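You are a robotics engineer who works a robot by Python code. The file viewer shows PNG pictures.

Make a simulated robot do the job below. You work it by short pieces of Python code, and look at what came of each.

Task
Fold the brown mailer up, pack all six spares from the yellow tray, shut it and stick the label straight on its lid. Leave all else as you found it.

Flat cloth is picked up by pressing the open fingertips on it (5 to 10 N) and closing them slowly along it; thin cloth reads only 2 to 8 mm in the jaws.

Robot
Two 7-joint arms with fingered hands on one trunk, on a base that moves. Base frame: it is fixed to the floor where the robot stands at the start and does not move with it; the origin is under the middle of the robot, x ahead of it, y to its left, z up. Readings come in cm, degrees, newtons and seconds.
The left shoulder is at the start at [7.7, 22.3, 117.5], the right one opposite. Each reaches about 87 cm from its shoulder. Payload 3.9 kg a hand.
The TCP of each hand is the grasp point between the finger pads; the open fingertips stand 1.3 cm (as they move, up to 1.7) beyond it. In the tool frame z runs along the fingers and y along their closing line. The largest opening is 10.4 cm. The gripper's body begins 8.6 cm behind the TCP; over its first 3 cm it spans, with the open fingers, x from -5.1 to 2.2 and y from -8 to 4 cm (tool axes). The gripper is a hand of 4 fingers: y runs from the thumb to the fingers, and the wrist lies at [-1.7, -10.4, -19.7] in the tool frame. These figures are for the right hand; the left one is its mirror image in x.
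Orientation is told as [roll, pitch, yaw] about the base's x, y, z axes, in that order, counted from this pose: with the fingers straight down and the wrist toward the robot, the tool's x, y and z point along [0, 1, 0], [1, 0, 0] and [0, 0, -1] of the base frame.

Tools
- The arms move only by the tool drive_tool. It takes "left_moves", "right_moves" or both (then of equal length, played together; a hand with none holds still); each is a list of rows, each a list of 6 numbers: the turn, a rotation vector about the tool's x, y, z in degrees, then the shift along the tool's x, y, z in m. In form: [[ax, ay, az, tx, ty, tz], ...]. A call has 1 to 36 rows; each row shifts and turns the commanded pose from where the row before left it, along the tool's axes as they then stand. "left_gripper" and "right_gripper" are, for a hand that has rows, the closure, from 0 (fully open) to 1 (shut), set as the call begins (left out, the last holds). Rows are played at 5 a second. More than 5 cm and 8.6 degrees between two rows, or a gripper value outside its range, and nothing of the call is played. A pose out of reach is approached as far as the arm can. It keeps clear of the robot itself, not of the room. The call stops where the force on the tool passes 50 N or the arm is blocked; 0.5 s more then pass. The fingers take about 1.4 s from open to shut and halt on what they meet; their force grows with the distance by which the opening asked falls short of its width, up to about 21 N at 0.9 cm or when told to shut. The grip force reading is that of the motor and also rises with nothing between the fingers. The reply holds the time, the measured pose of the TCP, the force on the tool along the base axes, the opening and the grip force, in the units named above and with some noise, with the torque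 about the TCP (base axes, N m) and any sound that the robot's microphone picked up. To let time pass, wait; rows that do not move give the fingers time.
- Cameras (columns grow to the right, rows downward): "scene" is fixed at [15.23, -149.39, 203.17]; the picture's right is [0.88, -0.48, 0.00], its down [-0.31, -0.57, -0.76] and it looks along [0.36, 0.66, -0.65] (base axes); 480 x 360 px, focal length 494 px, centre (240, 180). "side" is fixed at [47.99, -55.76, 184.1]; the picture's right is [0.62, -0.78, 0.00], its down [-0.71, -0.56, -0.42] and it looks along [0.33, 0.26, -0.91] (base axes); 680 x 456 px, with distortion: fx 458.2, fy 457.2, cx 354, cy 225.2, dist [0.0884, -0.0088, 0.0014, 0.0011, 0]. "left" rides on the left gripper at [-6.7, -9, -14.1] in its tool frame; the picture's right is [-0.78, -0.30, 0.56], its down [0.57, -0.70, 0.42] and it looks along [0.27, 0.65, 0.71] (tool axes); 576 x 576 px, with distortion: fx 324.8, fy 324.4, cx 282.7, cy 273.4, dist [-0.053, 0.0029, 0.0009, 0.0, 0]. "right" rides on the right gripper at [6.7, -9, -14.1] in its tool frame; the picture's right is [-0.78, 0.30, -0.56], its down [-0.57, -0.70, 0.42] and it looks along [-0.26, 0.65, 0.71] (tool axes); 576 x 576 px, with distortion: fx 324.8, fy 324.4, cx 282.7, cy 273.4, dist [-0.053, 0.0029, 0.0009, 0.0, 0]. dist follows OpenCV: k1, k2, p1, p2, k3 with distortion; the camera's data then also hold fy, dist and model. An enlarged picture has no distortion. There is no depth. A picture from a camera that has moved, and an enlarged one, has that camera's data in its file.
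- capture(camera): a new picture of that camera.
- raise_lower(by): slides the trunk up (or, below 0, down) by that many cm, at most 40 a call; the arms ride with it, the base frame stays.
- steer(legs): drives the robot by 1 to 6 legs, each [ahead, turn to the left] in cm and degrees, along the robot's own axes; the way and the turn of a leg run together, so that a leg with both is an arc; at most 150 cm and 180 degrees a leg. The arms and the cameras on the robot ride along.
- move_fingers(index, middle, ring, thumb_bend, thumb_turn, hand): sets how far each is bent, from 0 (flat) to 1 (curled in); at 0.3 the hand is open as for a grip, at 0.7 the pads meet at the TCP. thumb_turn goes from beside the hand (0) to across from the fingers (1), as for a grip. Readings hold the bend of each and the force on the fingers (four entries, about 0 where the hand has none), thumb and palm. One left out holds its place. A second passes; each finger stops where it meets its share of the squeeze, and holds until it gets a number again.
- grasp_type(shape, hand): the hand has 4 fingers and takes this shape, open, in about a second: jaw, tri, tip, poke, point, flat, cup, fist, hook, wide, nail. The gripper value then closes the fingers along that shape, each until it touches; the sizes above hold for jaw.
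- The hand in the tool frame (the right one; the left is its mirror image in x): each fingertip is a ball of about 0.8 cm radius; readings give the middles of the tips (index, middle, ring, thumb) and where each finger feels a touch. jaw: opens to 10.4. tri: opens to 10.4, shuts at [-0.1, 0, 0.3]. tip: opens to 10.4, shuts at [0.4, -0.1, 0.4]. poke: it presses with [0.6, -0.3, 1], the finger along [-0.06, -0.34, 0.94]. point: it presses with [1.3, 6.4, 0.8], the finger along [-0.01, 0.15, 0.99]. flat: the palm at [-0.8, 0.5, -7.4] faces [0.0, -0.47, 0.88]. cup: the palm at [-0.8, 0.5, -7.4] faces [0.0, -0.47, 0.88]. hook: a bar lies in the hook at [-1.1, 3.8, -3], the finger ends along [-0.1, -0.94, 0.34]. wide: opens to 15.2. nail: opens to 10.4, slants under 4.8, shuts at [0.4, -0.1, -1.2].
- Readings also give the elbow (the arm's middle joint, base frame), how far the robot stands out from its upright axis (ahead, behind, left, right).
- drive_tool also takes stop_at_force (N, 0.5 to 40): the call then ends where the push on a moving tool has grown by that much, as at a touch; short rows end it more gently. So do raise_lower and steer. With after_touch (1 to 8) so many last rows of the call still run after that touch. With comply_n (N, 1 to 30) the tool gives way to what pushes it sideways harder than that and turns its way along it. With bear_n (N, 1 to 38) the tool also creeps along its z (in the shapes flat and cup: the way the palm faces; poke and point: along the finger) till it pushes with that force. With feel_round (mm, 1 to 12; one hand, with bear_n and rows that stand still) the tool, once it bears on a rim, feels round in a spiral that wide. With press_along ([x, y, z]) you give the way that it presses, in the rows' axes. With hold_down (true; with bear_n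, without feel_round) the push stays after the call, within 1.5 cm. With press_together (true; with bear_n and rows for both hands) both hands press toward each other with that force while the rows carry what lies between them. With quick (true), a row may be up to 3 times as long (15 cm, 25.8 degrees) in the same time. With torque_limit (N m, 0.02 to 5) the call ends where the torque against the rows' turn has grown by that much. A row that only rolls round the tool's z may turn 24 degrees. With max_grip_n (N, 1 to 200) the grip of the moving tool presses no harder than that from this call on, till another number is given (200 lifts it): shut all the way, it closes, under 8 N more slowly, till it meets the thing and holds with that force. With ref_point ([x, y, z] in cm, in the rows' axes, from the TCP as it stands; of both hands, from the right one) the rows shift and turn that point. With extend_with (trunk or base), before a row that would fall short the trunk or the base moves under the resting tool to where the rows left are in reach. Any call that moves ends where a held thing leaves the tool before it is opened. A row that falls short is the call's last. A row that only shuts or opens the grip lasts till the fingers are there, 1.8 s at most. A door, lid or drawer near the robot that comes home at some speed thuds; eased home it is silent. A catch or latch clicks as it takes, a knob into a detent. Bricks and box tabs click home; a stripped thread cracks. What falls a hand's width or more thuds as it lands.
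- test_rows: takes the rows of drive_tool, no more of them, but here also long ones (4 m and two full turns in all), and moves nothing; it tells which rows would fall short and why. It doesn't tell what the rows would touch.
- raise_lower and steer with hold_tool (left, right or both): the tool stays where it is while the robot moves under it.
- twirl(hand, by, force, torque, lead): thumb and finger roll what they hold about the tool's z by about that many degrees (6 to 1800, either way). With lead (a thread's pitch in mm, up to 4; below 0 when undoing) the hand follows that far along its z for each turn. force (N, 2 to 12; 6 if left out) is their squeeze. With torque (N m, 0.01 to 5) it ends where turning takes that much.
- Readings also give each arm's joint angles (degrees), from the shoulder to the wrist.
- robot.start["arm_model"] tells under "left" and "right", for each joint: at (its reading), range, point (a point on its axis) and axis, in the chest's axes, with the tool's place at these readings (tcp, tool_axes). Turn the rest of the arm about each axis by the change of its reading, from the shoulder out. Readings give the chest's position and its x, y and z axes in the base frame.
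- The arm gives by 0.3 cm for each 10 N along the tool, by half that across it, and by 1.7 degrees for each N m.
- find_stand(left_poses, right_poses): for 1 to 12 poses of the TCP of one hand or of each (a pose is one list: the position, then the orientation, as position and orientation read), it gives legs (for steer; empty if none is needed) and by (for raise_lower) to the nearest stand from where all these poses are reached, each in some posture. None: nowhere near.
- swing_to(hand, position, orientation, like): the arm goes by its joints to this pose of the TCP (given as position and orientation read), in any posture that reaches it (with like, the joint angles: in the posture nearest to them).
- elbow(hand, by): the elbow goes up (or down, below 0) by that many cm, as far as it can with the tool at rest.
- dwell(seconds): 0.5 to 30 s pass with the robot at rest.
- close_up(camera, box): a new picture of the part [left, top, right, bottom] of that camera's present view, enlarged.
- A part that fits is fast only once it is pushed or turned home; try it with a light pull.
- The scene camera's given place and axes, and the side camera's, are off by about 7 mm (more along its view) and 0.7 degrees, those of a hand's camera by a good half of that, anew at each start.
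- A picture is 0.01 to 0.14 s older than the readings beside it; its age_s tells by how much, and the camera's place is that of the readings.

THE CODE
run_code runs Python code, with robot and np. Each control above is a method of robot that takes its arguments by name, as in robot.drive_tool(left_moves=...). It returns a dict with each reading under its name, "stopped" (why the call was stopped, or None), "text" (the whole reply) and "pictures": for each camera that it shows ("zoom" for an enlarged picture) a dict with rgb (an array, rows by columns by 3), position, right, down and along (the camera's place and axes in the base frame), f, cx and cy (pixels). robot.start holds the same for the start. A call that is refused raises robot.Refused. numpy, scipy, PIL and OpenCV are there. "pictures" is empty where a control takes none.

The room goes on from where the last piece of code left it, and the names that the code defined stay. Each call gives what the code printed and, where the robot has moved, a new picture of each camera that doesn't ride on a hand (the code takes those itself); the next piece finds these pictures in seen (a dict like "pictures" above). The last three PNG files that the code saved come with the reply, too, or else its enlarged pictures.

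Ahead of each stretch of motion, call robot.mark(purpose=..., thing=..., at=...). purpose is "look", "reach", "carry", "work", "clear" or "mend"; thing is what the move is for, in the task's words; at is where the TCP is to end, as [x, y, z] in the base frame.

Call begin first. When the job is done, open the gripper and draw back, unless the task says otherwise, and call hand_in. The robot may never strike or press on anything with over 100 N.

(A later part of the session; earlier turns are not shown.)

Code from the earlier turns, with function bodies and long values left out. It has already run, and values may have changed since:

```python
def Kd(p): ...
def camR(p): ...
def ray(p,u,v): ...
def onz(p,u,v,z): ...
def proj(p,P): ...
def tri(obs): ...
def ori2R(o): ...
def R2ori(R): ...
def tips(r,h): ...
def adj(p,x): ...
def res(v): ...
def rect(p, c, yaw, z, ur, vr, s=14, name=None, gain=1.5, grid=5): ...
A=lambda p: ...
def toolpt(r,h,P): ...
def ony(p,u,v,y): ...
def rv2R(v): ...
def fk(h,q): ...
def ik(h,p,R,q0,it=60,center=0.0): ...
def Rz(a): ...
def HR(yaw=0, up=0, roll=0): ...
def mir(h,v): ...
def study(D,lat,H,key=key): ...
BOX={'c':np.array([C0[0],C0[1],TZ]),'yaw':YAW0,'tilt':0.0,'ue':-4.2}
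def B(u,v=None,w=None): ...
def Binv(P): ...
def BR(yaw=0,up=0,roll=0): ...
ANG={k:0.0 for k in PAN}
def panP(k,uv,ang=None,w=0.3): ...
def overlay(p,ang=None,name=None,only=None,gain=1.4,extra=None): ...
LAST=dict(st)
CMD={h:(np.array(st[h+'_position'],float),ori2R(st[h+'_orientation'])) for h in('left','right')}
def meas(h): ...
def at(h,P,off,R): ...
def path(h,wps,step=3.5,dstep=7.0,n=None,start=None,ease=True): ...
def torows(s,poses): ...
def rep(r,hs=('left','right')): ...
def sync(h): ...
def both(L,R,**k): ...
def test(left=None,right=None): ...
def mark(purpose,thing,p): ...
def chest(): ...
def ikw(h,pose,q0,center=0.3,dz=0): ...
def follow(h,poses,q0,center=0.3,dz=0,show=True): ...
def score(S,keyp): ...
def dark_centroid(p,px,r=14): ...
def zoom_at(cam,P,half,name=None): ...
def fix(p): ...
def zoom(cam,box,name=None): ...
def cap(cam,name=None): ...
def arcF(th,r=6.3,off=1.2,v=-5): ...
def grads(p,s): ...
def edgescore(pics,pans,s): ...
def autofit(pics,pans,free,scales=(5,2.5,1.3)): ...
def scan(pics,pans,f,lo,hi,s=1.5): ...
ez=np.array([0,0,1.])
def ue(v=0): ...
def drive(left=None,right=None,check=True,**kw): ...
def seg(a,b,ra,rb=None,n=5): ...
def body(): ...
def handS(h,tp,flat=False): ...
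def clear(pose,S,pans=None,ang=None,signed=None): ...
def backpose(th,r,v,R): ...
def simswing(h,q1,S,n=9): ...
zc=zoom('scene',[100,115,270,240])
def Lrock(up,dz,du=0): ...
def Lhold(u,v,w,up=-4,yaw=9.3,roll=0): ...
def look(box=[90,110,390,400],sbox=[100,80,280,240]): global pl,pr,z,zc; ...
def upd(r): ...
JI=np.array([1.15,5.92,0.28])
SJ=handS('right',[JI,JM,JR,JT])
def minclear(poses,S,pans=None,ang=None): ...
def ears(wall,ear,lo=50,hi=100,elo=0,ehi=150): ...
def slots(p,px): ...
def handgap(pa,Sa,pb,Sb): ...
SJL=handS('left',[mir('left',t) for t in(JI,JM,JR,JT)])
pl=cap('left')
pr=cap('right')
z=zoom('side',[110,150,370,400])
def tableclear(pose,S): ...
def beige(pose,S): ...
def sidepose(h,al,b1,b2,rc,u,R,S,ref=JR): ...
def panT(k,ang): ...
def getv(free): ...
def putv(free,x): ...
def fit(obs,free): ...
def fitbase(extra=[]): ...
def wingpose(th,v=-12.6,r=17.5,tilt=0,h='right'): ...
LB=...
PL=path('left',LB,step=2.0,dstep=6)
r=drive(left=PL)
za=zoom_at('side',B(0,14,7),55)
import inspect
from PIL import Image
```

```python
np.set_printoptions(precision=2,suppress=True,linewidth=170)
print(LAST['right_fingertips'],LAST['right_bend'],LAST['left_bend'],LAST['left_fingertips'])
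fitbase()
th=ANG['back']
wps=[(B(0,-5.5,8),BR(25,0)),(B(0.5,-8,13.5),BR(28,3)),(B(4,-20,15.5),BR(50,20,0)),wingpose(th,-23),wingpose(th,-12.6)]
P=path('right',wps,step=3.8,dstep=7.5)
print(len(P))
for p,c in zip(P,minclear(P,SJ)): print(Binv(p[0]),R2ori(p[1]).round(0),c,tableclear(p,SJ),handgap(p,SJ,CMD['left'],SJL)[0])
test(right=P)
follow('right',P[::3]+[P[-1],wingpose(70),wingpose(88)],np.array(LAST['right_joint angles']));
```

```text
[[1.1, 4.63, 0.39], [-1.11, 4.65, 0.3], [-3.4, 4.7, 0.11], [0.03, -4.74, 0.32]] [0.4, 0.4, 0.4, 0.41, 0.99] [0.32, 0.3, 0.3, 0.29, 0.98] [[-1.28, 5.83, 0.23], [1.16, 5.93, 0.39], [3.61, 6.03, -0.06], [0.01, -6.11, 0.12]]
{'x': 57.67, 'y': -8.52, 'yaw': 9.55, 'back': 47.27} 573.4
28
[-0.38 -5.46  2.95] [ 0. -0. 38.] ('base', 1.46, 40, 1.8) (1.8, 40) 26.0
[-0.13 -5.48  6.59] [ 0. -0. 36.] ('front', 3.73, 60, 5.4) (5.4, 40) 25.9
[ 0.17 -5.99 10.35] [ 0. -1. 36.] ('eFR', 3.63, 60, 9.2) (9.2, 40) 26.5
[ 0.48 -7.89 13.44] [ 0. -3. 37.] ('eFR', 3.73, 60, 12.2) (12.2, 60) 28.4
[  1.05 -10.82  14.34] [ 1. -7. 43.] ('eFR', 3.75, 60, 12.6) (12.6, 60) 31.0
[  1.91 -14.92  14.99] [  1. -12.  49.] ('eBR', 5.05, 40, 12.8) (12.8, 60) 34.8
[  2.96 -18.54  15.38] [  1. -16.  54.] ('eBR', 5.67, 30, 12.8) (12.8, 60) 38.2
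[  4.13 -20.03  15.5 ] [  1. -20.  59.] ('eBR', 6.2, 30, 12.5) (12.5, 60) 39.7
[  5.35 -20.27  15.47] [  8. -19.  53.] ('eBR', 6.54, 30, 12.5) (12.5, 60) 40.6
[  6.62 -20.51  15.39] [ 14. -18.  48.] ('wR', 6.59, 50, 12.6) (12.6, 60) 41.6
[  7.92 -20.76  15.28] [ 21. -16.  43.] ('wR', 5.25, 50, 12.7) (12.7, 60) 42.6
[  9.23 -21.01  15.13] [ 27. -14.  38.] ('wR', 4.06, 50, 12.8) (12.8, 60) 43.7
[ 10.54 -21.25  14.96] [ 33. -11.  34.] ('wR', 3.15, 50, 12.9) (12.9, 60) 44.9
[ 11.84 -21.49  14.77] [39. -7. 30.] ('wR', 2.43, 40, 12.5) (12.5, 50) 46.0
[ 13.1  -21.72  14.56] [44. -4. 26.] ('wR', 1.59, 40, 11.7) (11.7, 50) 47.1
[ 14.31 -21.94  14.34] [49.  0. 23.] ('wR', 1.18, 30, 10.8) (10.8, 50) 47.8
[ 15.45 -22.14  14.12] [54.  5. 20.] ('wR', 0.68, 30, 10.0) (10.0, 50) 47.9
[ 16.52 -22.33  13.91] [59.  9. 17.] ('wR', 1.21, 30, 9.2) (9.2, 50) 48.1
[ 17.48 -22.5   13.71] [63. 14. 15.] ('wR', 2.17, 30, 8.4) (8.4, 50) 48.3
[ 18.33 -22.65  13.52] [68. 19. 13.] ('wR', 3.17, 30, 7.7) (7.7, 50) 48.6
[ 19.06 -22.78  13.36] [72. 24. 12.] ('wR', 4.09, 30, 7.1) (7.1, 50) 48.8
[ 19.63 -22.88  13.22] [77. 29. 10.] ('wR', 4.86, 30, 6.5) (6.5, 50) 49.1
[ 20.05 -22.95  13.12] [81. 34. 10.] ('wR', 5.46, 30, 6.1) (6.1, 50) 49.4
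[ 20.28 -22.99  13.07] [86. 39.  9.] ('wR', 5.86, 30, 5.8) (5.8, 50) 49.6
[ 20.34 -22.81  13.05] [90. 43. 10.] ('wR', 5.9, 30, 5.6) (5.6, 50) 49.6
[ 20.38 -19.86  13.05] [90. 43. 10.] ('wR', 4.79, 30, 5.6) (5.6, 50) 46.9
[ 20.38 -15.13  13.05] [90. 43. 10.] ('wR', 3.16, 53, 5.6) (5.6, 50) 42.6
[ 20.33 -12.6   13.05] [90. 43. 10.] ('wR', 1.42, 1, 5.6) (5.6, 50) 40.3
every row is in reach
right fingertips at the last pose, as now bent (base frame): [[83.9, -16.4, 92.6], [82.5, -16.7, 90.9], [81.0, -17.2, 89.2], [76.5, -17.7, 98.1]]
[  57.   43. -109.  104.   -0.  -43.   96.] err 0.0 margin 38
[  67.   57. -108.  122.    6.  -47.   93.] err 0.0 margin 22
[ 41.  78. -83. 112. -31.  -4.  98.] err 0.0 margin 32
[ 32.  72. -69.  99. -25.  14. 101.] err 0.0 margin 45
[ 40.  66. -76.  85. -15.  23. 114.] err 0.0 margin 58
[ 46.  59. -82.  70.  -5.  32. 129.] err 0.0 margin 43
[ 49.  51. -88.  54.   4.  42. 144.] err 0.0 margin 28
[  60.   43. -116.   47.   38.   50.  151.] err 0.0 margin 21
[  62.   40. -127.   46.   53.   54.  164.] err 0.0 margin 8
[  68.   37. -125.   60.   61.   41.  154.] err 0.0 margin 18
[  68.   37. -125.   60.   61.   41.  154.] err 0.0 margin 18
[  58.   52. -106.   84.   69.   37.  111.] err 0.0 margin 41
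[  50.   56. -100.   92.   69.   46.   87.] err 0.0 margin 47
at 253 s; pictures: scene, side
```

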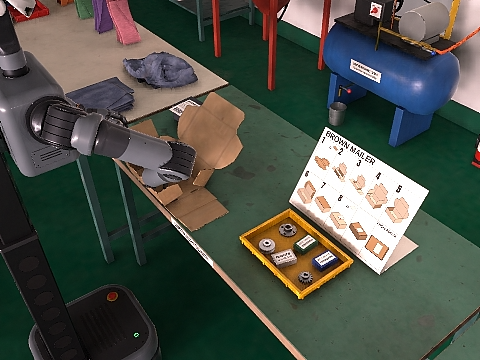

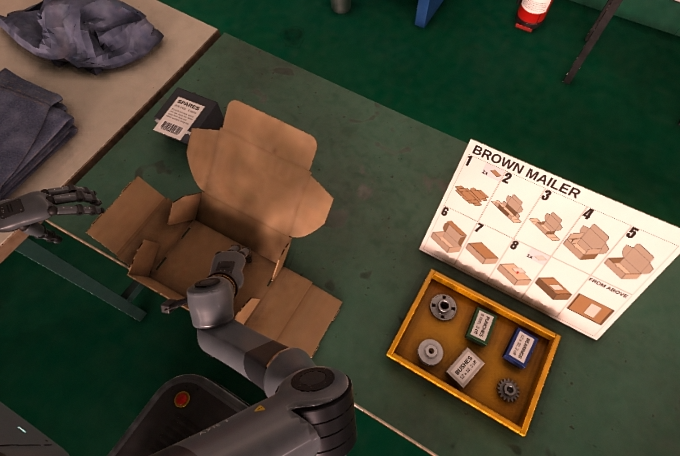

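```python
def SG(h,g=0.0,gt=None):
    S=SJ.copy(); gt=g if gt is None else gt
    wt=np.r_[np.linspace(0,0.45,5),np.linspace(0.45,1,5)]
    for k in range(3):
        S[21+10*k:31+10*k,1]-=wt*5.15*g; S[21+10*k:31+10*k,0]+=wt*g*[-0.45,0,0.5][k]; S[21+10*k:31+10*k,2]+=wt*1.0*g*(1-g)*0.8
    S[51:61,1]+=wt*5.13*gt; S[51:61,2]+=wt*(0.2*gt+1.0*gt*(1-gt))
    if h=='left': S[:,0]*=-1
    return S
th=ANG['back']
wps=[(B(0,-5.5,8),BR(25,0)),(B(0.5,-8,13.5),BR(28,3)),(B(4.5,-21.5,15.5),BR(50,20,0)),wingpose(th,-23.5),wingpose(th,-12.6)]
P=path('right',wps,step=3.8,dstep=7.8)
mc=minclear(P,SG('right',0.25)); print(len(P),[c[1] for c in mc])
if min(c[1] for c in mc)>1.0:
    mark('reach','right lid wing of the mailer (to hold the back wall up)',P[-1])
    r=drive(right=P)
    look(); overlay(pr,name='a.png'); overlay(z,name='b.png'); overlay(zc,name='c.png')
```

```text
27 [1.34, 4.56, 4.23, 4.1, 3.91, 4.36, 5.6, 6.4, 6.85, 6.85, 5.8, 4.97, 4.08, 3.31, 2.8, 2.22, 2.15, 2.55, 3.17, 3.84, 4.43, 4.9, 5.19, 5.04, 3.54, 2.88, 1.42]
t 259.2 stopped None []
  right pos [ 79.95 -17.41  95.01] box [ 20.49 -12.47  13.01] ori [90.0, 42.9, 9.8] err [ 0.13  0.16 -0.04] 0.3 F [0.5, -0.4, 0.2] open 7.87 ff [0.0, 0.1, 0.0, 0.0, 0.0, 0.0] q [55.0, 39.0, -100.0, 54.0, 29.0, 36.0, 169.0]
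at 259 s; pictures: scene, side, a.png, b.png, c.png
```

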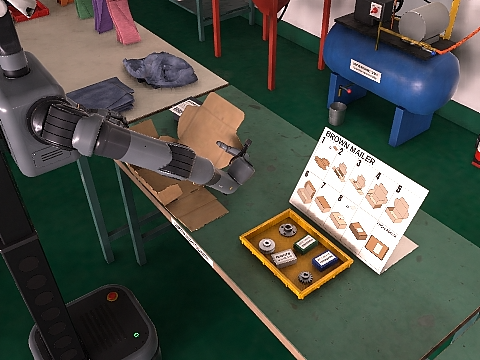

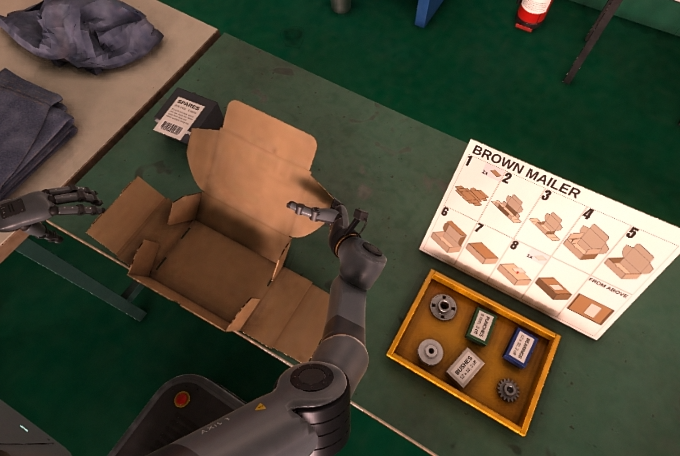

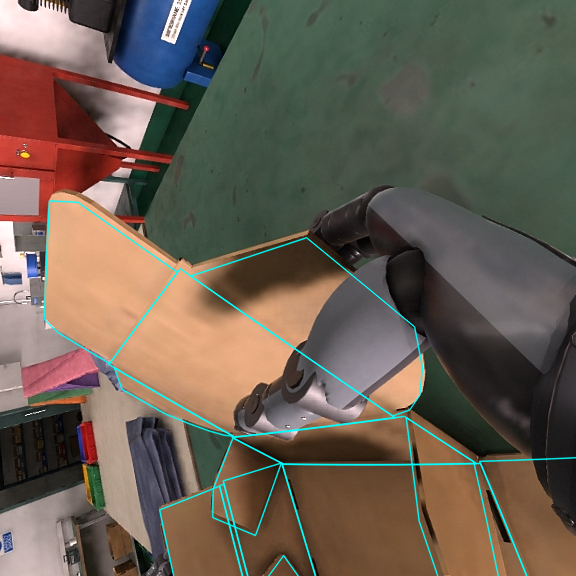

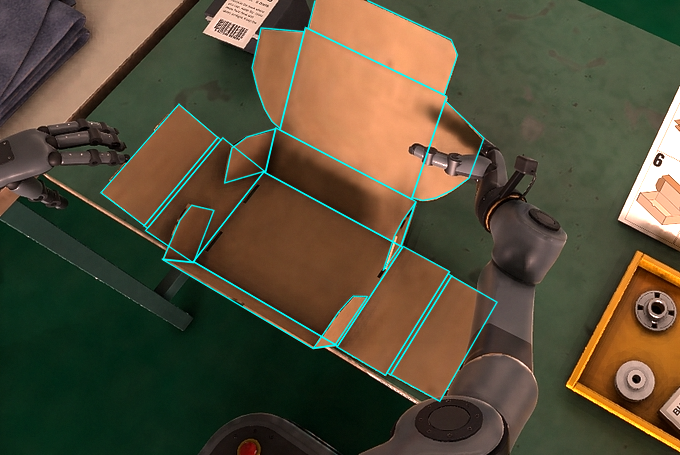

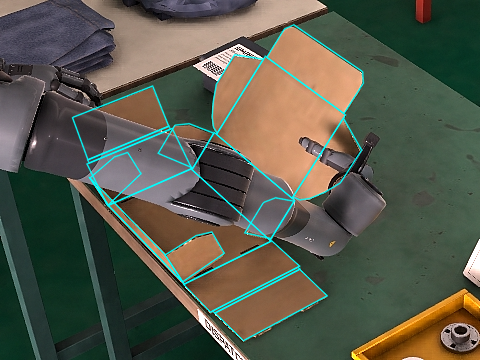

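```python
z2=zoom_at('side',B(-2,12,5),55)
pics=[z2,zc,pl]
scan([z2,pl],['front','eFL'],'front',55,95); scan([z2,pl],['eFL'],'eFL',60,110); scan([z2,pr],['eBL'],'eBL',60,110); scan([z2,pl],['sL','iL'],'sL',30,60)
overlay(z2,name='a.png'); overlay(pl,name='b.png')
def lside(al,b,rc,u,R,h='left',off=JI,d=0.85,share=0.55):
    n='L' if h=='left' else 'R'; s=1 if h=='left' else -1
    a=dict(ANG); a['s'+n]=al; a['p'+n]=b*share; a['i'+n]=b*(1-share)
    return at(h,panP('i'+n,[(u,s*(21.3+rc))],a,w=-d)[0],off,R),a
for yaw,up in((-8,25),(0,25),(-8,18)):
    print('yaw',yaw,'up',up)
    for al,b,rc in[(46,16,5.7),(60,18,5.7),(75,18,5.6),(90,20,5.5),(90,40,5.3),(90,62,5.1),(90,80,5.0),(90,92,5.0)]:
        p,a=lside(al,b,rc,-2,BR(yaw,up)); a['back']=89
        S=SG('left'); c=clear(p,S,['iL','sL','front','eFL','wL','lid'],a); Q=Binv(p[0]+S[:,:3]@p[1].T)
        print(al,b,'idx',Q[30],'thumb',Q[60],Q[55],c,beige(p,S))
```

```text
front 73.0 [(73.0, 30.6), (76.0, 29.8), (81.0, 27.3)]
eFL 74.0 [(74.0, 22.9), (70.0, 20.8), (78.0, 20.7)]
eBL 74.0 [(74.0, 17.6), (72.0, 17.4), (83.0, 17.4)]
sL 46.0 [(46.0, 82.4), (31.0, 22.9), (34.0, 20.5)]
yaw -8 up 25
46 16 idx [-2.   22.29 11.04] thumb [-12.64  24.95   6.15] [-13.38  24.91  10.12] {'iL': (-0.75, 28), 'sL': (5.43, 30), 'front': (11.54, 55), 'eFL': (7.06, 30), 'wL': (11.1, 30), 'lid': (14.12, 30)} 20.0
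60 18 idx [-2.   19.22 13.13] thumb [-12.64  21.87   8.24] [-13.38  21.83  12.21] {'iL': (-0.29, 28), 'sL': (5.43, 30), 'front': (8.66, 60), 'eFL': (5.61, 30), 'wL': (9.98, 30), 'lid': (12.21, 30)} 23.6
75 18 idx [-2.   15.68 14.28] thumb [-12.64  18.34   9.39] [-13.38  18.3   13.36] {'iL': (0.0, 30), 'sL': (4.55, 60), 'front': (5.43, 60), 'eFL': (5.08, 30), 'wL': (9.47, 40), 'lid': (10.6, 30)} 27.3
90 20 idx [-2.   11.79 14.45] thumb [-12.64  14.44   9.56] [-13.38  14.4   13.53] {'iL': (0.0, 30), 'sL': (3.61, 60), 'front': (2.29, 60), 'eFL': (2.39, 60), 'wL': (9.33, 50), 'lid': (9.74, 40)} 31.0
90 40 idx [-2.    9.95 13.66] thumb [-12.64  12.61   8.77] [-13.38  12.57  12.73] {'iL': (0.0, 30), 'sL': (3.17, 60), 'front': (1.12, 60), 'eFL': (1.33, 60), 'wL': (9.29, 50), 'lid': (9.46, 40)} 32.4
90 62 idx [-2.    8.4  12.21] thumb [-12.64  11.06   7.32] [-13.38  11.02  11.29] {'iL': (0.0, 30), 'sL': (3.16, 50), 'front': (0.9, 60), 'eFL': (1.52, 60), 'wL': (9.24, 50), 'lid': (9.33, 50)} 33.1
90 80 idx [-2.    7.56 10.73] thumb [-12.64  10.22   5.85] [-13.38  10.18   9.81] {'iL': (-0.0, 30), 'sL': (1.76, 50), 'front': (1.05, 58), 'eFL': (2.18, 58), 'wL': (9.18, 50), 'lid': (9.19, 50)} 33.0
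90 92 idx [-2.    7.2   9.66] thumb [-12.64   9.86   4.77] [-13.38   9.82   8.73] {'iL': (-0.15, 40), 'sL': (0.91, 50), 'front': (1.14, 57), 'eFL': (2.48, 57), 'wL': (9.13, 50), 'lid': (9.13, 50)} 32.7
yaw 0 up 25
46 16 idx [-2.   22.29 11.04] thumb [-12.91  23.44   6.15] [-13.63  23.3   10.12] {'iL': (-0.9, 28), 'sL': (5.43, 30), 'front': (10.06, 55), 'eFL': (7.06, 30), 'wL': (11.1, 30), 'lid': (14.12, 30)} 20.3
60 18 idx [-2.   19.22 13.13] thumb [-12.91  20.37   8.24] [-13.63  20.23  12.21] {'iL': (-0.46, 28), 'sL': (4.75, 60), 'front': (7.26, 60), 'eFL': (5.61, 30), 'wL': (9.98, 30), 'lid': (12.21, 30)} 24.0
75 18 idx [-2.   15.68 14.28] thumb [-12.91  16.83   9.39] [-13.63  16.69  13.36] {'iL': (-0.01, 28), 'sL': (4.0, 60), 'front': (4.17, 60), 'eFL': (4.17, 60), 'wL': (9.78, 40), 'lid': (10.6, 30)} 27.6
90 20 idx [-2.   11.79 14.45] thumb [-12.91  12.94   9.56] [-13.63  12.79  13.53] {'iL': (0.0, 30), 'sL': (3.58, 60), 'front': (1.83, 60), 'eFL': (2.03, 60), 'wL': (9.79, 40), 'lid': (9.88, 30)} 31.1
90 40 idx [-2.    9.95 13.66] thumb [-12.91  11.1    8.77] [-13.63  10.96  12.73] {'iL': (0.0, 30), 'sL': (3.76, 60), 'front': (1.34, 60), 'eFL': (1.94, 60), 'wL': (9.76, 40), 'lid': (9.77, 40)} 32.4
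90 62 idx [-2.    8.4  12.21] thumb [-12.91   9.55   7.32] [-13.63   9.41  11.29] {'iL': (0.0, 30), 'sL': (3.16, 50), 'front': (1.16, 60), 'eFL': (2.77, 60), 'wL': (9.75, 40), 'lid': (9.7, 40)} 33.2
90 80 idx [-2.    7.56 10.73] thumb [-12.91   8.71   5.85] [-13.63   8.57   9.81] {'iL': (-0.0, 30), 'sL': (1.76, 50), 'front': (1.31, 58), 'eFL': (2.72, 50), 'wL': (9.8, 40), 'lid': (9.64, 40)} 33.5
90 92 idx [-2.    7.2   9.66] thumb [-12.91   8.35   4.77] [-13.63   8.21   8.73] {'iL': (-0.15, 40), 'sL': (0.89, 50), 'front': (1.4, 57), 'eFL': (2.36, 50), 'wL': (9.78, 50), 'lid': (9.6, 40)} 33.5
yaw -8 up 18
46 16 idx [-2.   22.29 11.04] thumb [-13.15  25.02   7.52] [-13.4   24.92  11.54] {'iL': (-0.84, 28), 'sL': (5.43, 30), 'front': (11.76, 58), 'eFL': (7.06, 30), 'wL': (11.1, 30), 'lid': (14.12, 30)} 20.3
60 18 idx [-2.   19.22 13.13] thumb [-13.15  21.94   9.61] [-13.4   21.84  13.63] {'iL': (-0.35, 28), 'sL': (5.43, 30), 'front': (9.0, 60), 'eFL': (5.61, 30), 'wL': (9.98, 30), 'lid': (12.21, 30)} 24.0
75 18 idx [-2.   15.68 14.28] thumb [-13.15  18.41  10.76] [-13.4   18.3   14.78] {'iL': (0.0, 30), 'sL': (5.34, 30), 'front': (6.11, 60), 'eFL': (5.08, 30), 'wL': (9.48, 40), 'lid': (10.6, 30)} 27.6
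90 20 idx [-2.   11.79 14.45] thumb [-13.15  14.51  10.93] [-13.4   14.41  14.95] {'iL': (0.0, 30), 'sL': (4.59, 60), 'front': (3.48, 60), 'eFL': (3.62, 60), 'wL': (9.29, 50), 'lid': (9.75, 40)} 31.1
90 40 idx [-2.    9.95 13.66] thumb [-13.15  12.68  10.13] [-13.4   12.57  14.16] {'iL': (0.0, 30), 'sL': (4.0, 60), 'front': (2.36, 60), 'eFL': (2.58, 60), 'wL': (9.26, 50), 'lid': (9.47, 40)} 32.4
90 62 idx [-2.    8.4  12.21] thumb [-13.15  11.13   8.68] [-13.4   11.02  12.71] {'iL': (0.0, 30), 'sL': (3.17, 50), 'front': (1.53, 60), 'eFL': (2.09, 60), 'wL': (9.2, 50), 'lid': (9.3, 50)} 33.3
90 80 idx [-2.    7.56 10.73] thumb [-13.15  10.29   7.21] [-13.4   10.18  11.24] {'iL': (-0.0, 30), 'sL': (1.77, 50), 'front': (1.38, 59), 'eFL': (2.41, 60), 'wL': (9.15, 50), 'lid': (9.16, 50)} 33.6
90 92 idx [-2.    7.2   9.66] thumb [-13.15   9.93   6.13] [-13.4    9.82  10.16] {'iL': (-0.16, 40), 'sL': (0.92, 50), 'front': (1.34, 58), 'eFL': (2.62, 50), 'wL': (9.1, 50), 'lid': (9.1, 50)} 33.6
at 259 s; pictures: a.png, b.png
```

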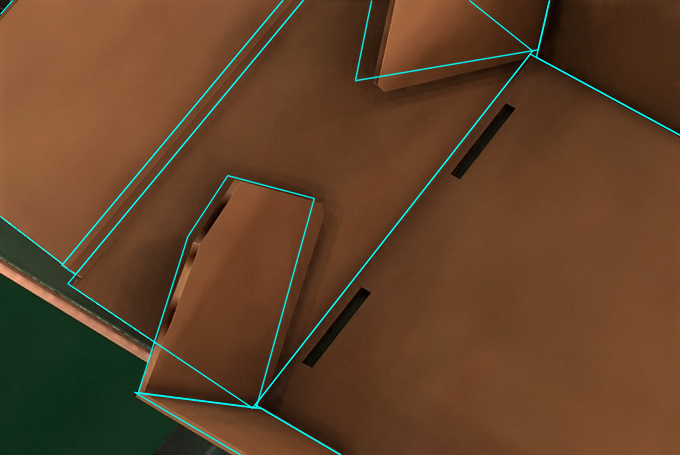

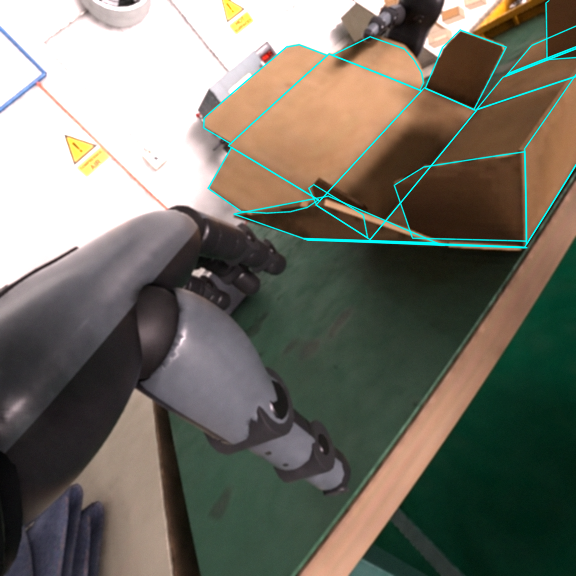

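```python
ANG['eFL']=81; ANG['eBL']=83
mark('work','back wall of the mailer (pinch the lid wing and raise the wall upright)',wingpose(89))
r=drive(right=[CMD['right']],rg=1.0)
print(r['right_fingertips'],r['right_bend'],r.get('right_touch'),r['right_torque'])
look(); fitbase(['lid']); overlay(pr,name='a.png'); overlay(z,name='b.png'); overlay(pl,name='c.png')
```

```text
t 262.6 stopped None []
  right pos [ 79.95 -17.41  94.98] box [ 20.49 -12.47  12.98] ori [89.8, 42.7, 9.7] err [ 0.13  0.16 -0.07] 0.3 F [0.5, 0.4, -0.2] open 0.0 ff [10.9, 5.1, 4.5, 0.0, 20.0, 0.1] q [55.0, 39.0, -100.0, 54.0, 29.0, 36.0, 169.0]
[[0.7, 0.25, 0.33], [-1.16, 0.35, 0.4], [-3.05, 0.36, 0.04], [0.01, -1.02, 0.22]] [0.71, 0.71, 0.71, 0.68, 1.0] [[0.7, -0.08, 0.32], [-1.08, -0.24, 0.3], [-3.04, -0.26, 0.17], [0.03, -0.53, 0.14]] [-0.02, -0.13, 0.01]
{'x': 57.69, 'y': -8.2, 'yaw': 8.41, 'back': 47.5, 'lid': -0.62} 610.8
at 263 s; pictures: scene, side, a.png, b.png, c.png
```

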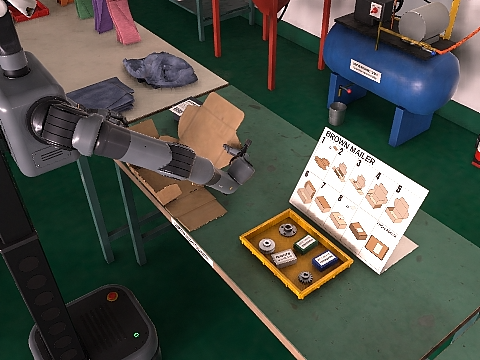

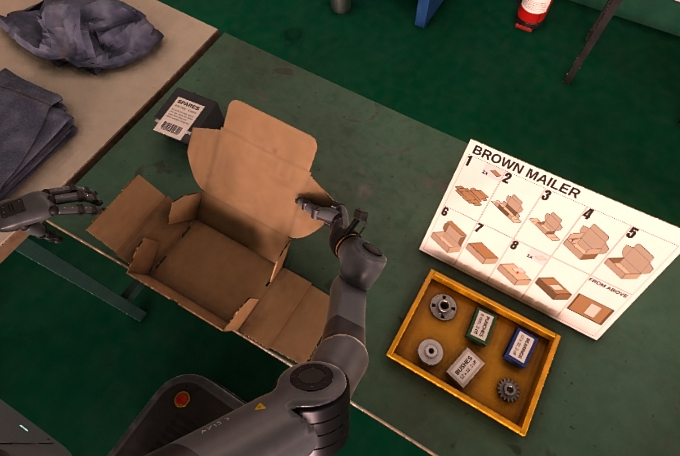

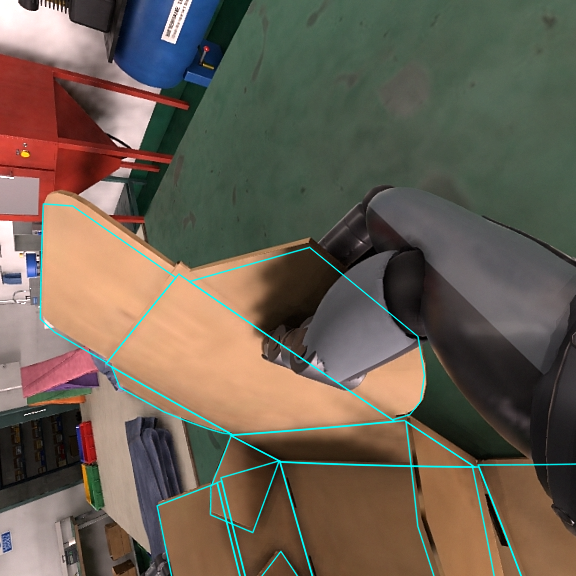

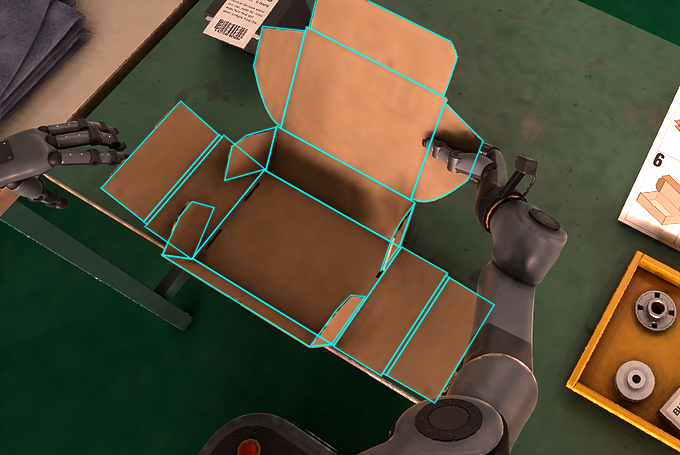

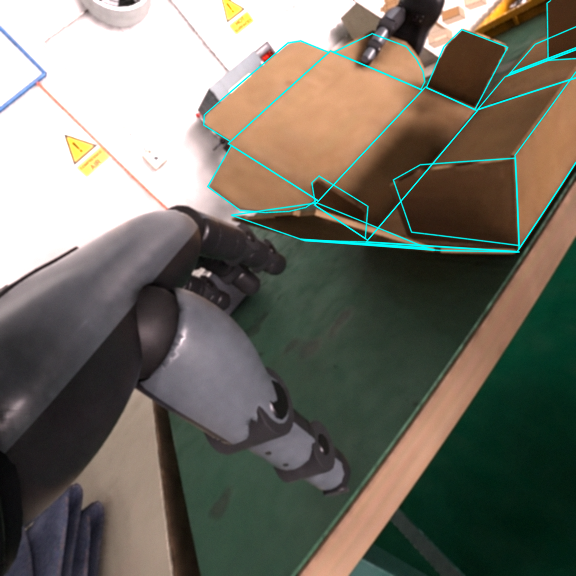

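```python
def rotabout(pose,Pbox,axis_box,deg):
    c=B(Pbox); a=Rz(BOX['yaw'])@np.array(axis_box,float); R=rv2R(a*np.radians(deg)); return (c+R@(pose[0]-c),R@pose[1])
p0=CMD['right']; n=9
wt=np.ones(n); wt[0]=wt[-1]=0.5; s=np.cumsum(wt)/wt.sum()
PR=[]
for x in s:
    p=rotabout(p0,(8.35,0,0.2),(0,-1,0),41.7*x); PR.append((p[0]-ez*0.1*x,p[1]))
print(Binv(PR[-1][0]))
pL,a=lside(46,16,5.7,-2,BR(-28,25),d=1.9)
PL=path('left',[pL],n=n)
print(minclear(PL,SG('left'),['iL','sL','front','eFL']))
r=drive(left=PL,right=PR)
print(r['right_fingertips'],r['right_torque'])
ANG['back']=89
look(); fitbase(['lid']); overlay(pr,name='a.png'); overlay(z,name='b.png'); overlay(pl,name='c.png')
```

```text
[  8.89 -12.51  17.79]
[('iL', 1.66, 28, 5.2), ('iL', 1.51, 28, 5.2), ('iL', 1.36, 28, 5.1), ('iL', 1.21, 28, 5.1), ('iL', 1.07, 28, 5.0), ('iL', 0.94, 28, 5.0), ('iL', 0.81, 28, 4.9), ('iL', 0.65, 27, 4.8), ('iL', 0.56, 27, 4.8)]
t 265.5 stopped None []
  left pos [47.52 17.31 90.33] box [-6.33 26.72  8.33] ori [0.2, -24.6, -19.8] err [-0.01 -0.09  0.03] 0.5 F [0.3, 0.8, 0.4] open 10.11 ff [0.0, 0.0, 0.0, 0.0, 0.1, 0.0] q [-39.0, 59.0, -16.0, 115.0, 8.0, 7.0, 28.0]
  right pos [ 68.53 -19.21  99.84] box [  9.12 -12.48  17.84] ori [89.2, 1.1, 9.3] err [0.22 0.06 0.05] 0.1 F [1.4, -0.9, 0.1] open 0.0 ff [13.0, 5.1, 1.8, 0.0, 19.5, 0.0] q [19.0, 49.0, -60.0, 87.0, 23.0, 31.0, 111.0]
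[[0.72, 0.35, 0.37], [-1.16, 0.09, 0.36], [-2.87, 0.17, 0.07], [-0.04, -0.99, 0.33]] [0.04, 0.06, -0.03]
{'x': 55.89, 'y': -8.28, 'yaw': 6.94, 'back': 83.71, 'lid': -1.18} 554.4
at 266 s; pictures: scene, side, a.png, b.png, c.png
```

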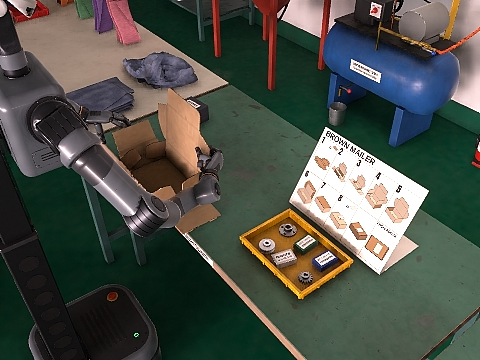

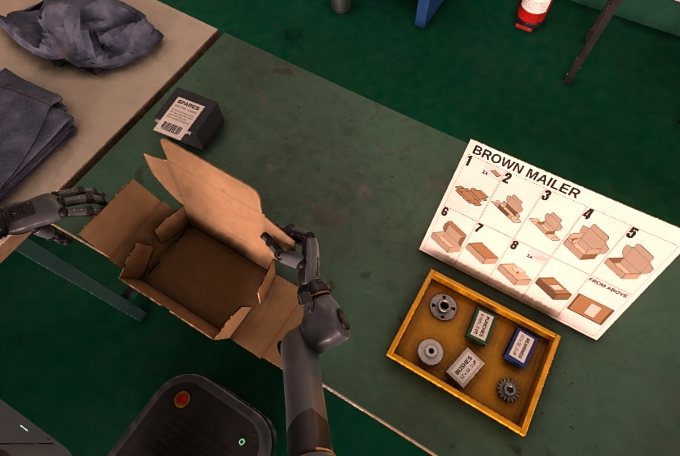

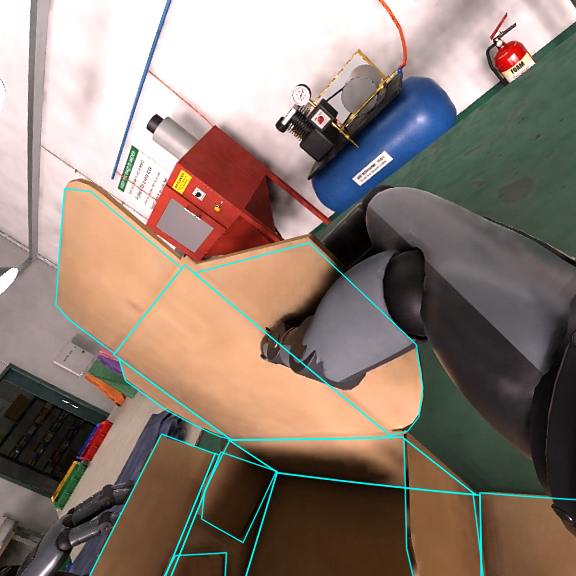

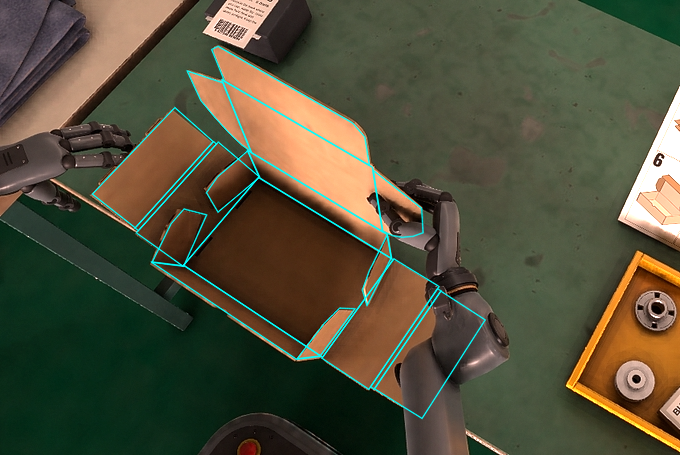

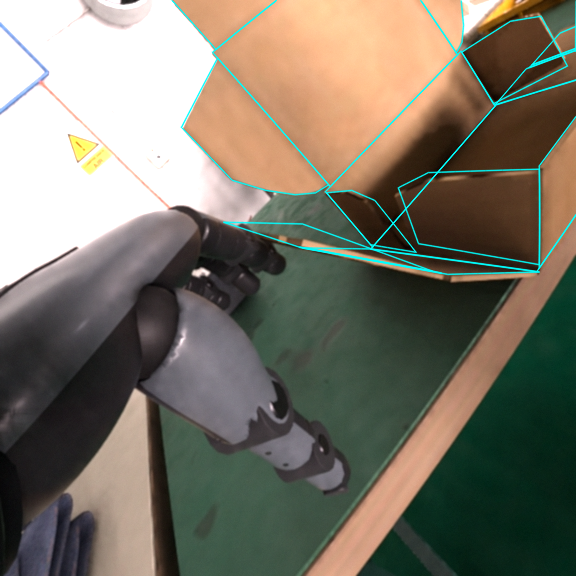

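```python
print(Binv(meas('right')[0]))
p0=CMD['right']
r=drive(right=[(p0[0]-ez*d,p0[1]) for d in(0.12,0.24,0.36,0.48)],stop_at_force=3.5)
print(r['right_fingertips'],r['right_torque'])
```

```text
[ 11.23 -12.38  17.84]
t 266.8 stopped stopped in row 4 (right hand): the force on the tool changed by as much as was asked; the commanded pose now lies on the row's line, as far along as the tool got []
  right pos [ 68.47 -19.24  99.55] box [ 11.17 -12.4   17.55] ori [89.2, 1.1, 9.3] err [0. 0. 0.] 0.0 F [0.2, 0.4, 1.4] open 0.0 ff [13.1, 4.9, 1.7, 0.0, 19.5, 0.0] q [19.0, 48.0, -60.0, 87.0, 23.0, 31.0, 111.0]
[[0.72, 0.35, 0.37], [-1.16, 0.09, 0.36], [-2.84, -0.11, 0.03], [0.09, -1.0, 0.27]] [0.03, 0.03, -0.01]
at 267 s; pictures: scene, side
```

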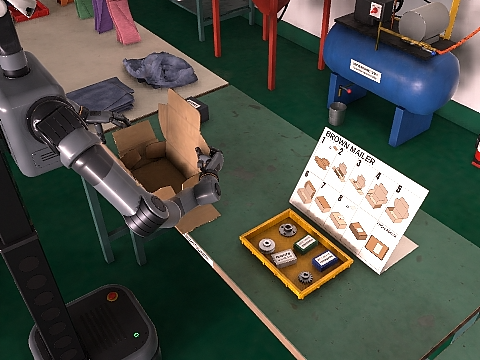

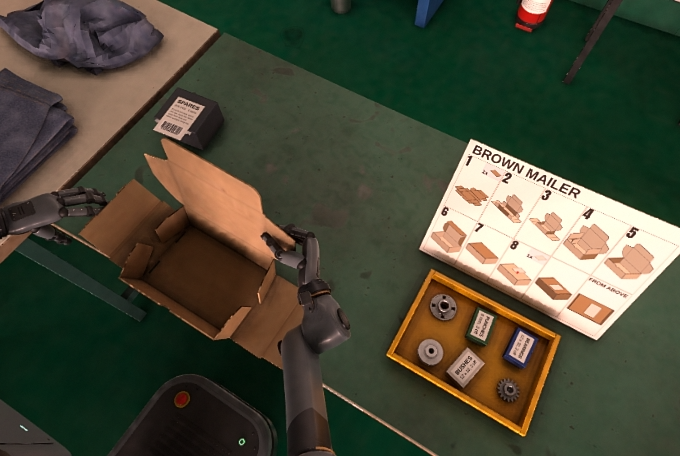

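```python
p0=CMD['right']; U=Rz(BOX['yaw'])@np.array([1.,0,0])
PR=[(p0[0]-ez*0.3,p0[1])]+[(p0[0]-ez*0.3-U*d,p0[1]) for d in(0.4,1.0,1.6,2.0,2.0,2.0)]
r=drive(right=PR)
print(r['right_fingertips'],r['right_torque'],r.get('right_mean force'))
ANG['back']=88
look(); fitbase(['lid']); overlay(pr,name='a.png'); overlay(z,name='b.png'); overlay(pl,name='c.png')
```

```text
t 268.3 stopped None []
  right pos [ 66.67 -19.36  99.67] box [  9.36 -12.3   17.67] ori [89.4, 0.4, 9.4] err [0.19 0.12 0.42] 0.7 F [2.5, -1.1, 8.0] open 0.0 ff [10.1, 6.9, 5.0, 0.0, 20.2, 0.0] q [16.0, 50.0, -59.0, 90.0, 23.0, 31.0, 109.0]
[[0.72, 0.31, 0.33], [-1.07, 0.38, 0.41], [-3.01, 0.23, -0.04], [0.09, -1.0, 0.27]] [0.04, -0.14, -0.04] [2.41, -1.02, 8.07]
{'x': 55.76, 'y': -8.62, 'yaw': 7.03, 'back': 91.91, 'lid': -5.58} 568.7
at 268 s; pictures: scene, side, a.png, b.png, c.png
```

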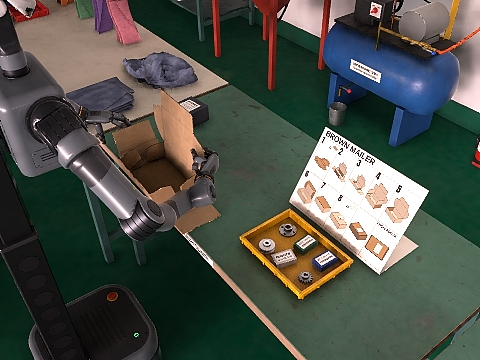

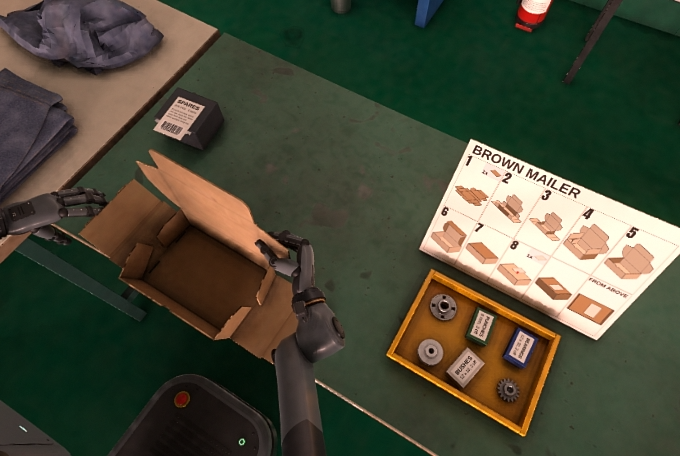

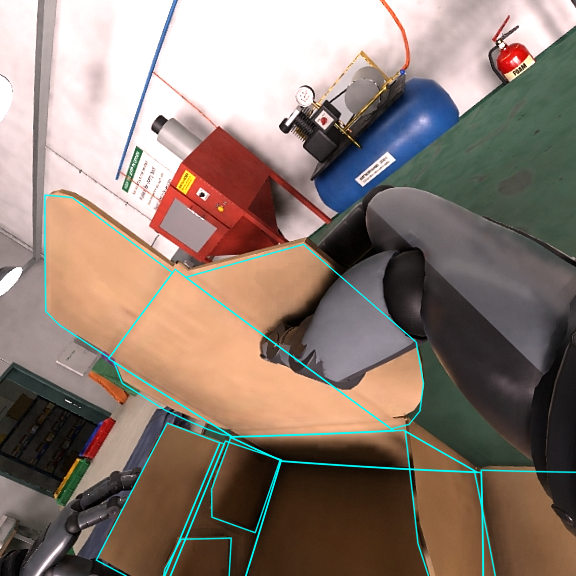

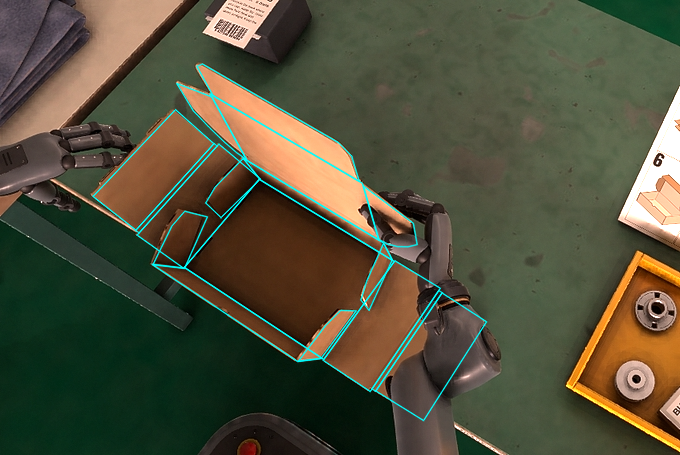

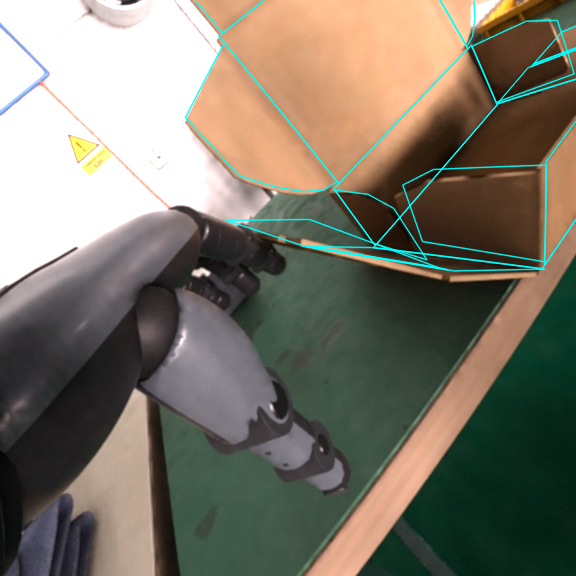

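```python
z2=zoom_at('side',B(0,8,6),75); zc2=zoom_at('scene',B(0,6,8),48); pl=cap('left'); zl=zoom('left',[220,60,576,416]); zr=zoom('right',[100,330,346,576])
BOX['c']=np.array([55.85,-8.25,82.]); BOX['yaw']=6.95; ANG['back']=89; ANG['lid']=-2
autofit([z2,zc2,zl,zr],['base','front','sL','iL','back','lid','wL','eBL','eFL'],['x','y','yaw','back','lid','front','sL','eBL','eFL'],scales=(6,3,1.6))
overlay(z2,name='a.png'); overlay(zl,name='b.png'); overlay(zr,name='c.png',gain=2)
```

```text
{'x': 55.68, 'y': -8.15, 'yaw': 6.95, 'back': 95.06, 'lid': -1.72, 'front': 74.8, 'sL': 45.24, 'eBL': 86.38, 'eFL': 79.74} 507.3
at 268 s; pictures: a.png, b.png, c.png
```

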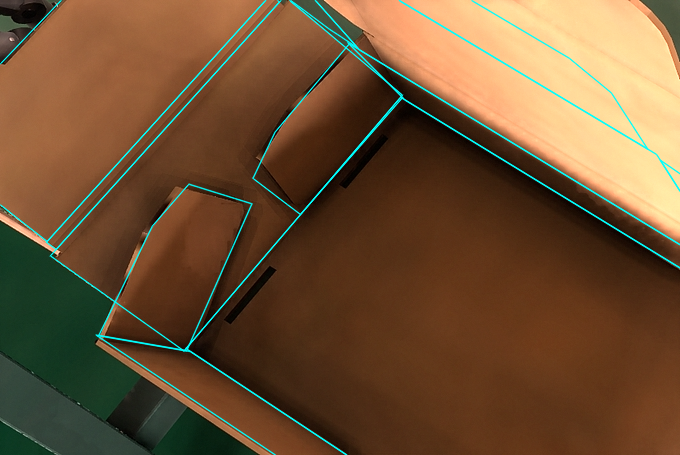

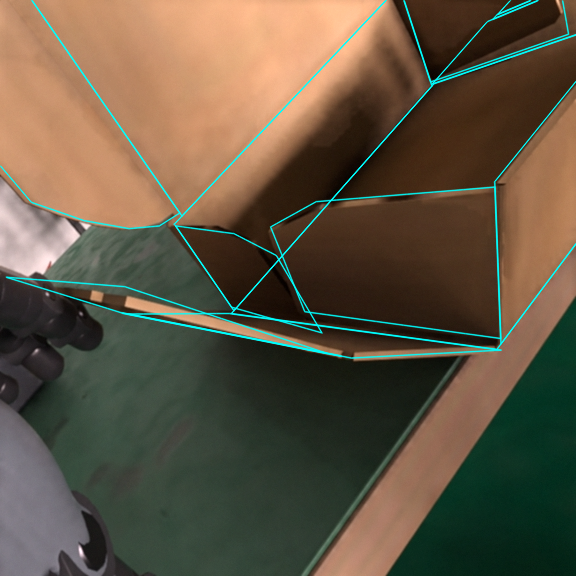

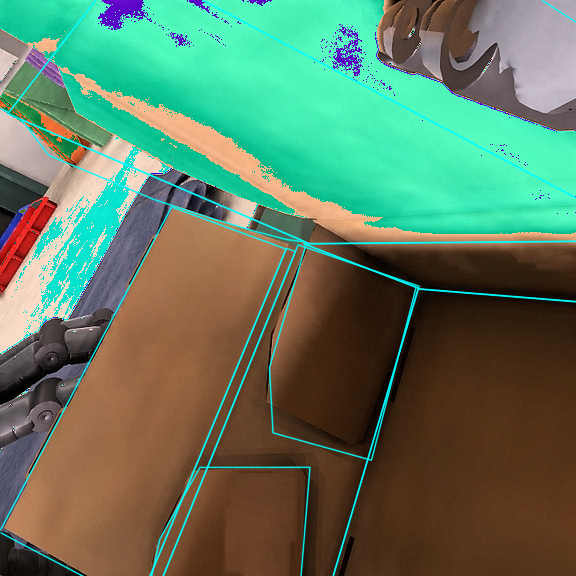

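```python
for a,b in[((362,35),(315,220)),((297,209),(358,443)),((258,157),(267,400)),((251,205),(304,470)),((178,185),(197,466))]:
    o=tri([(z2,*a),(zr,*b)]); print(o, Binv(o[0] if isinstance(o,tuple) else o))
for bk in(84,86,88,90):
    a=dict(ANG); a['back']=bk
    P=B(panP('eBL',[(16.1,12.4),(8.7,20.4),(14.5,20.4)],a)); print(bk,proj(z2,P).round(0).tolist(),proj(zr,P).round(0).tolist())
```

```text
(array([62.78,  4.86, 90.16]), [0.25, 0.25]) [ 8.62 12.05  8.16]
(array([54.72,  4.46, 83.08]), [0.21, 0.21]) [ 0.57 12.63  1.08]
(array([54.94,  4.8 , 88.59]), [0.08, 0.08]) [ 0.83 12.94  6.59]
(array([53.05,  5.17, 85.1 ]), [0.03, 0.03]) [-1.   13.54  3.1 ]
(array([51.46,  5.75, 90.11]), [0.13, 0.13]) [-2.51 14.31  8.11]
84 [[368.0, 21.0], [291.0, 202.0], [257.0, 147.0]] [[317.0, 216.0], [348.0, 448.0], [258.0, 392.0]]
86 [[365.0, 25.0], [292.0, 204.0], [256.0, 153.0]] [[315.0, 221.0], [352.0, 450.0], [260.0, 400.0]]
88 [[361.0, 29.0], [294.0, 207.0], [255.0, 158.0]] [[312.0, 226.0], [356.0, 453.0], [262.0, 407.0]]
90 [[357.0, 33.0], [295.0, 209.0], [254.0, 164.0]] [[310.0, 231.0], [360.0, 455.0], [265.0, 415.0]]
at 268 s; pictures: none, as the robot has not moved
```

```python
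BOX['c']=np.array([55.78,-8.2,82.]); BOX['yaw']=6.95; ANG.update(back=87.5,lid=-1.5,front=73,eBL=86,eFL=80,sL=45.5)
def lcontact(al,b,rc,u,R,h='left',g=0,idx=slice(21,51),extra=0):
    n='L' if h=='left' else 'R'
    S=SG(h,g)[idx]
    for d in np.arange(3,0.2,-0.03):
        p,a=lside(al,b,rc,u,R,h,d=d)
        if clear(p,S,['i'+n],a)['i'+n][0]<=extra: return p,a,round(d,2)
W=[]
for al,b,rc,yaw in[(46,16,5.7,-26),(56,17,5.7,-22),(68,18,5.65,-16),(80,19,5.6,-11),(90,24,5.5,-8)]:
    p,a,d=lcontact(al,b,rc,-1.8,BR(yaw,25)); W.append(p); print(al,d,Binv(p[0]+p[1]@mir('left',JI)),clear(p,SG('left'),['sL','front','eFL','wL'],a))
PL=path('left',W,step=2.0)
print(len(PL))
mark('work','left side wall of the mailer (raise it and roll it over the ears)',PL[-1])
r=drive(left=PL); rep(r,('right',))
ANG.update(sL=90,pL=13,iL=11)
look(); z2=zoom_at('side',B(0,8,6),75); overlay(pr,name='a.png'); overlay(z2,name='b.png'); overlay(pl,name='c.png')
```

```text
46 1.29 [-1.8  22.68 10.83] {'sL': (5.52, 30), 'front': (13.0, 30), 'eFL': (8.12, 30), 'wL': (11.44, 30)}
56 0.99 [-1.8  20.32 12.55] {'sL': (5.46, 30), 'front': (11.9, 30), 'eFL': (6.67, 30), 'wL': (10.18, 40)}
68 0.84 [-1.8  17.35 13.86] {'sL': (5.38, 30), 'front': (8.22, 60), 'eFL': (5.51, 30), 'wL': (9.48, 40)}
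80 0.84 [-1.8  14.33 14.49] {'sL': (4.23, 60), 'front': (4.66, 60), 'eFL': (4.63, 60), 'wL': (9.31, 50)}
90 0.84 [-1.8  11.37 14.37] {'sL': (3.28, 60), 'front': (1.89, 60), 'eFL': (2.01, 60), 'wL': (9.5, 50)}
9
t 270.7 stopped None []
  left pos [47.23  3.88 94.09] box [-7.03 13.03 12.09] ori [0.2, -24.6, -1.2] err [ 0.07 -0.24 -0.03] 0.4 F [1.1, 1.9, 1.0] open 10.08 ff [1.0, 0.0, 0.1, 0.1, 0.0, 0.1] q [-50.0, 14.0, -25.0, 131.0, -21.0, -20.0, 18.0]
t 270.7 stopped None []
  right pos [ 66.65 -19.35  99.67] box [  9.44 -12.38  17.67] ori [89.4, 0.5, 9.4] err [0.17 0.13 0.42] 0.6 F [1.2, -1.5, 7.5] open 0.0 ff [10.4, 5.7, 5.5, 0.0, 20.1, 0.0] q [16.0, 50.0, -59.0, 90.0, 23.0, 31.0, 109.0]
at 271 s; pictures: scene, side, a.png, b.png, c.png
```

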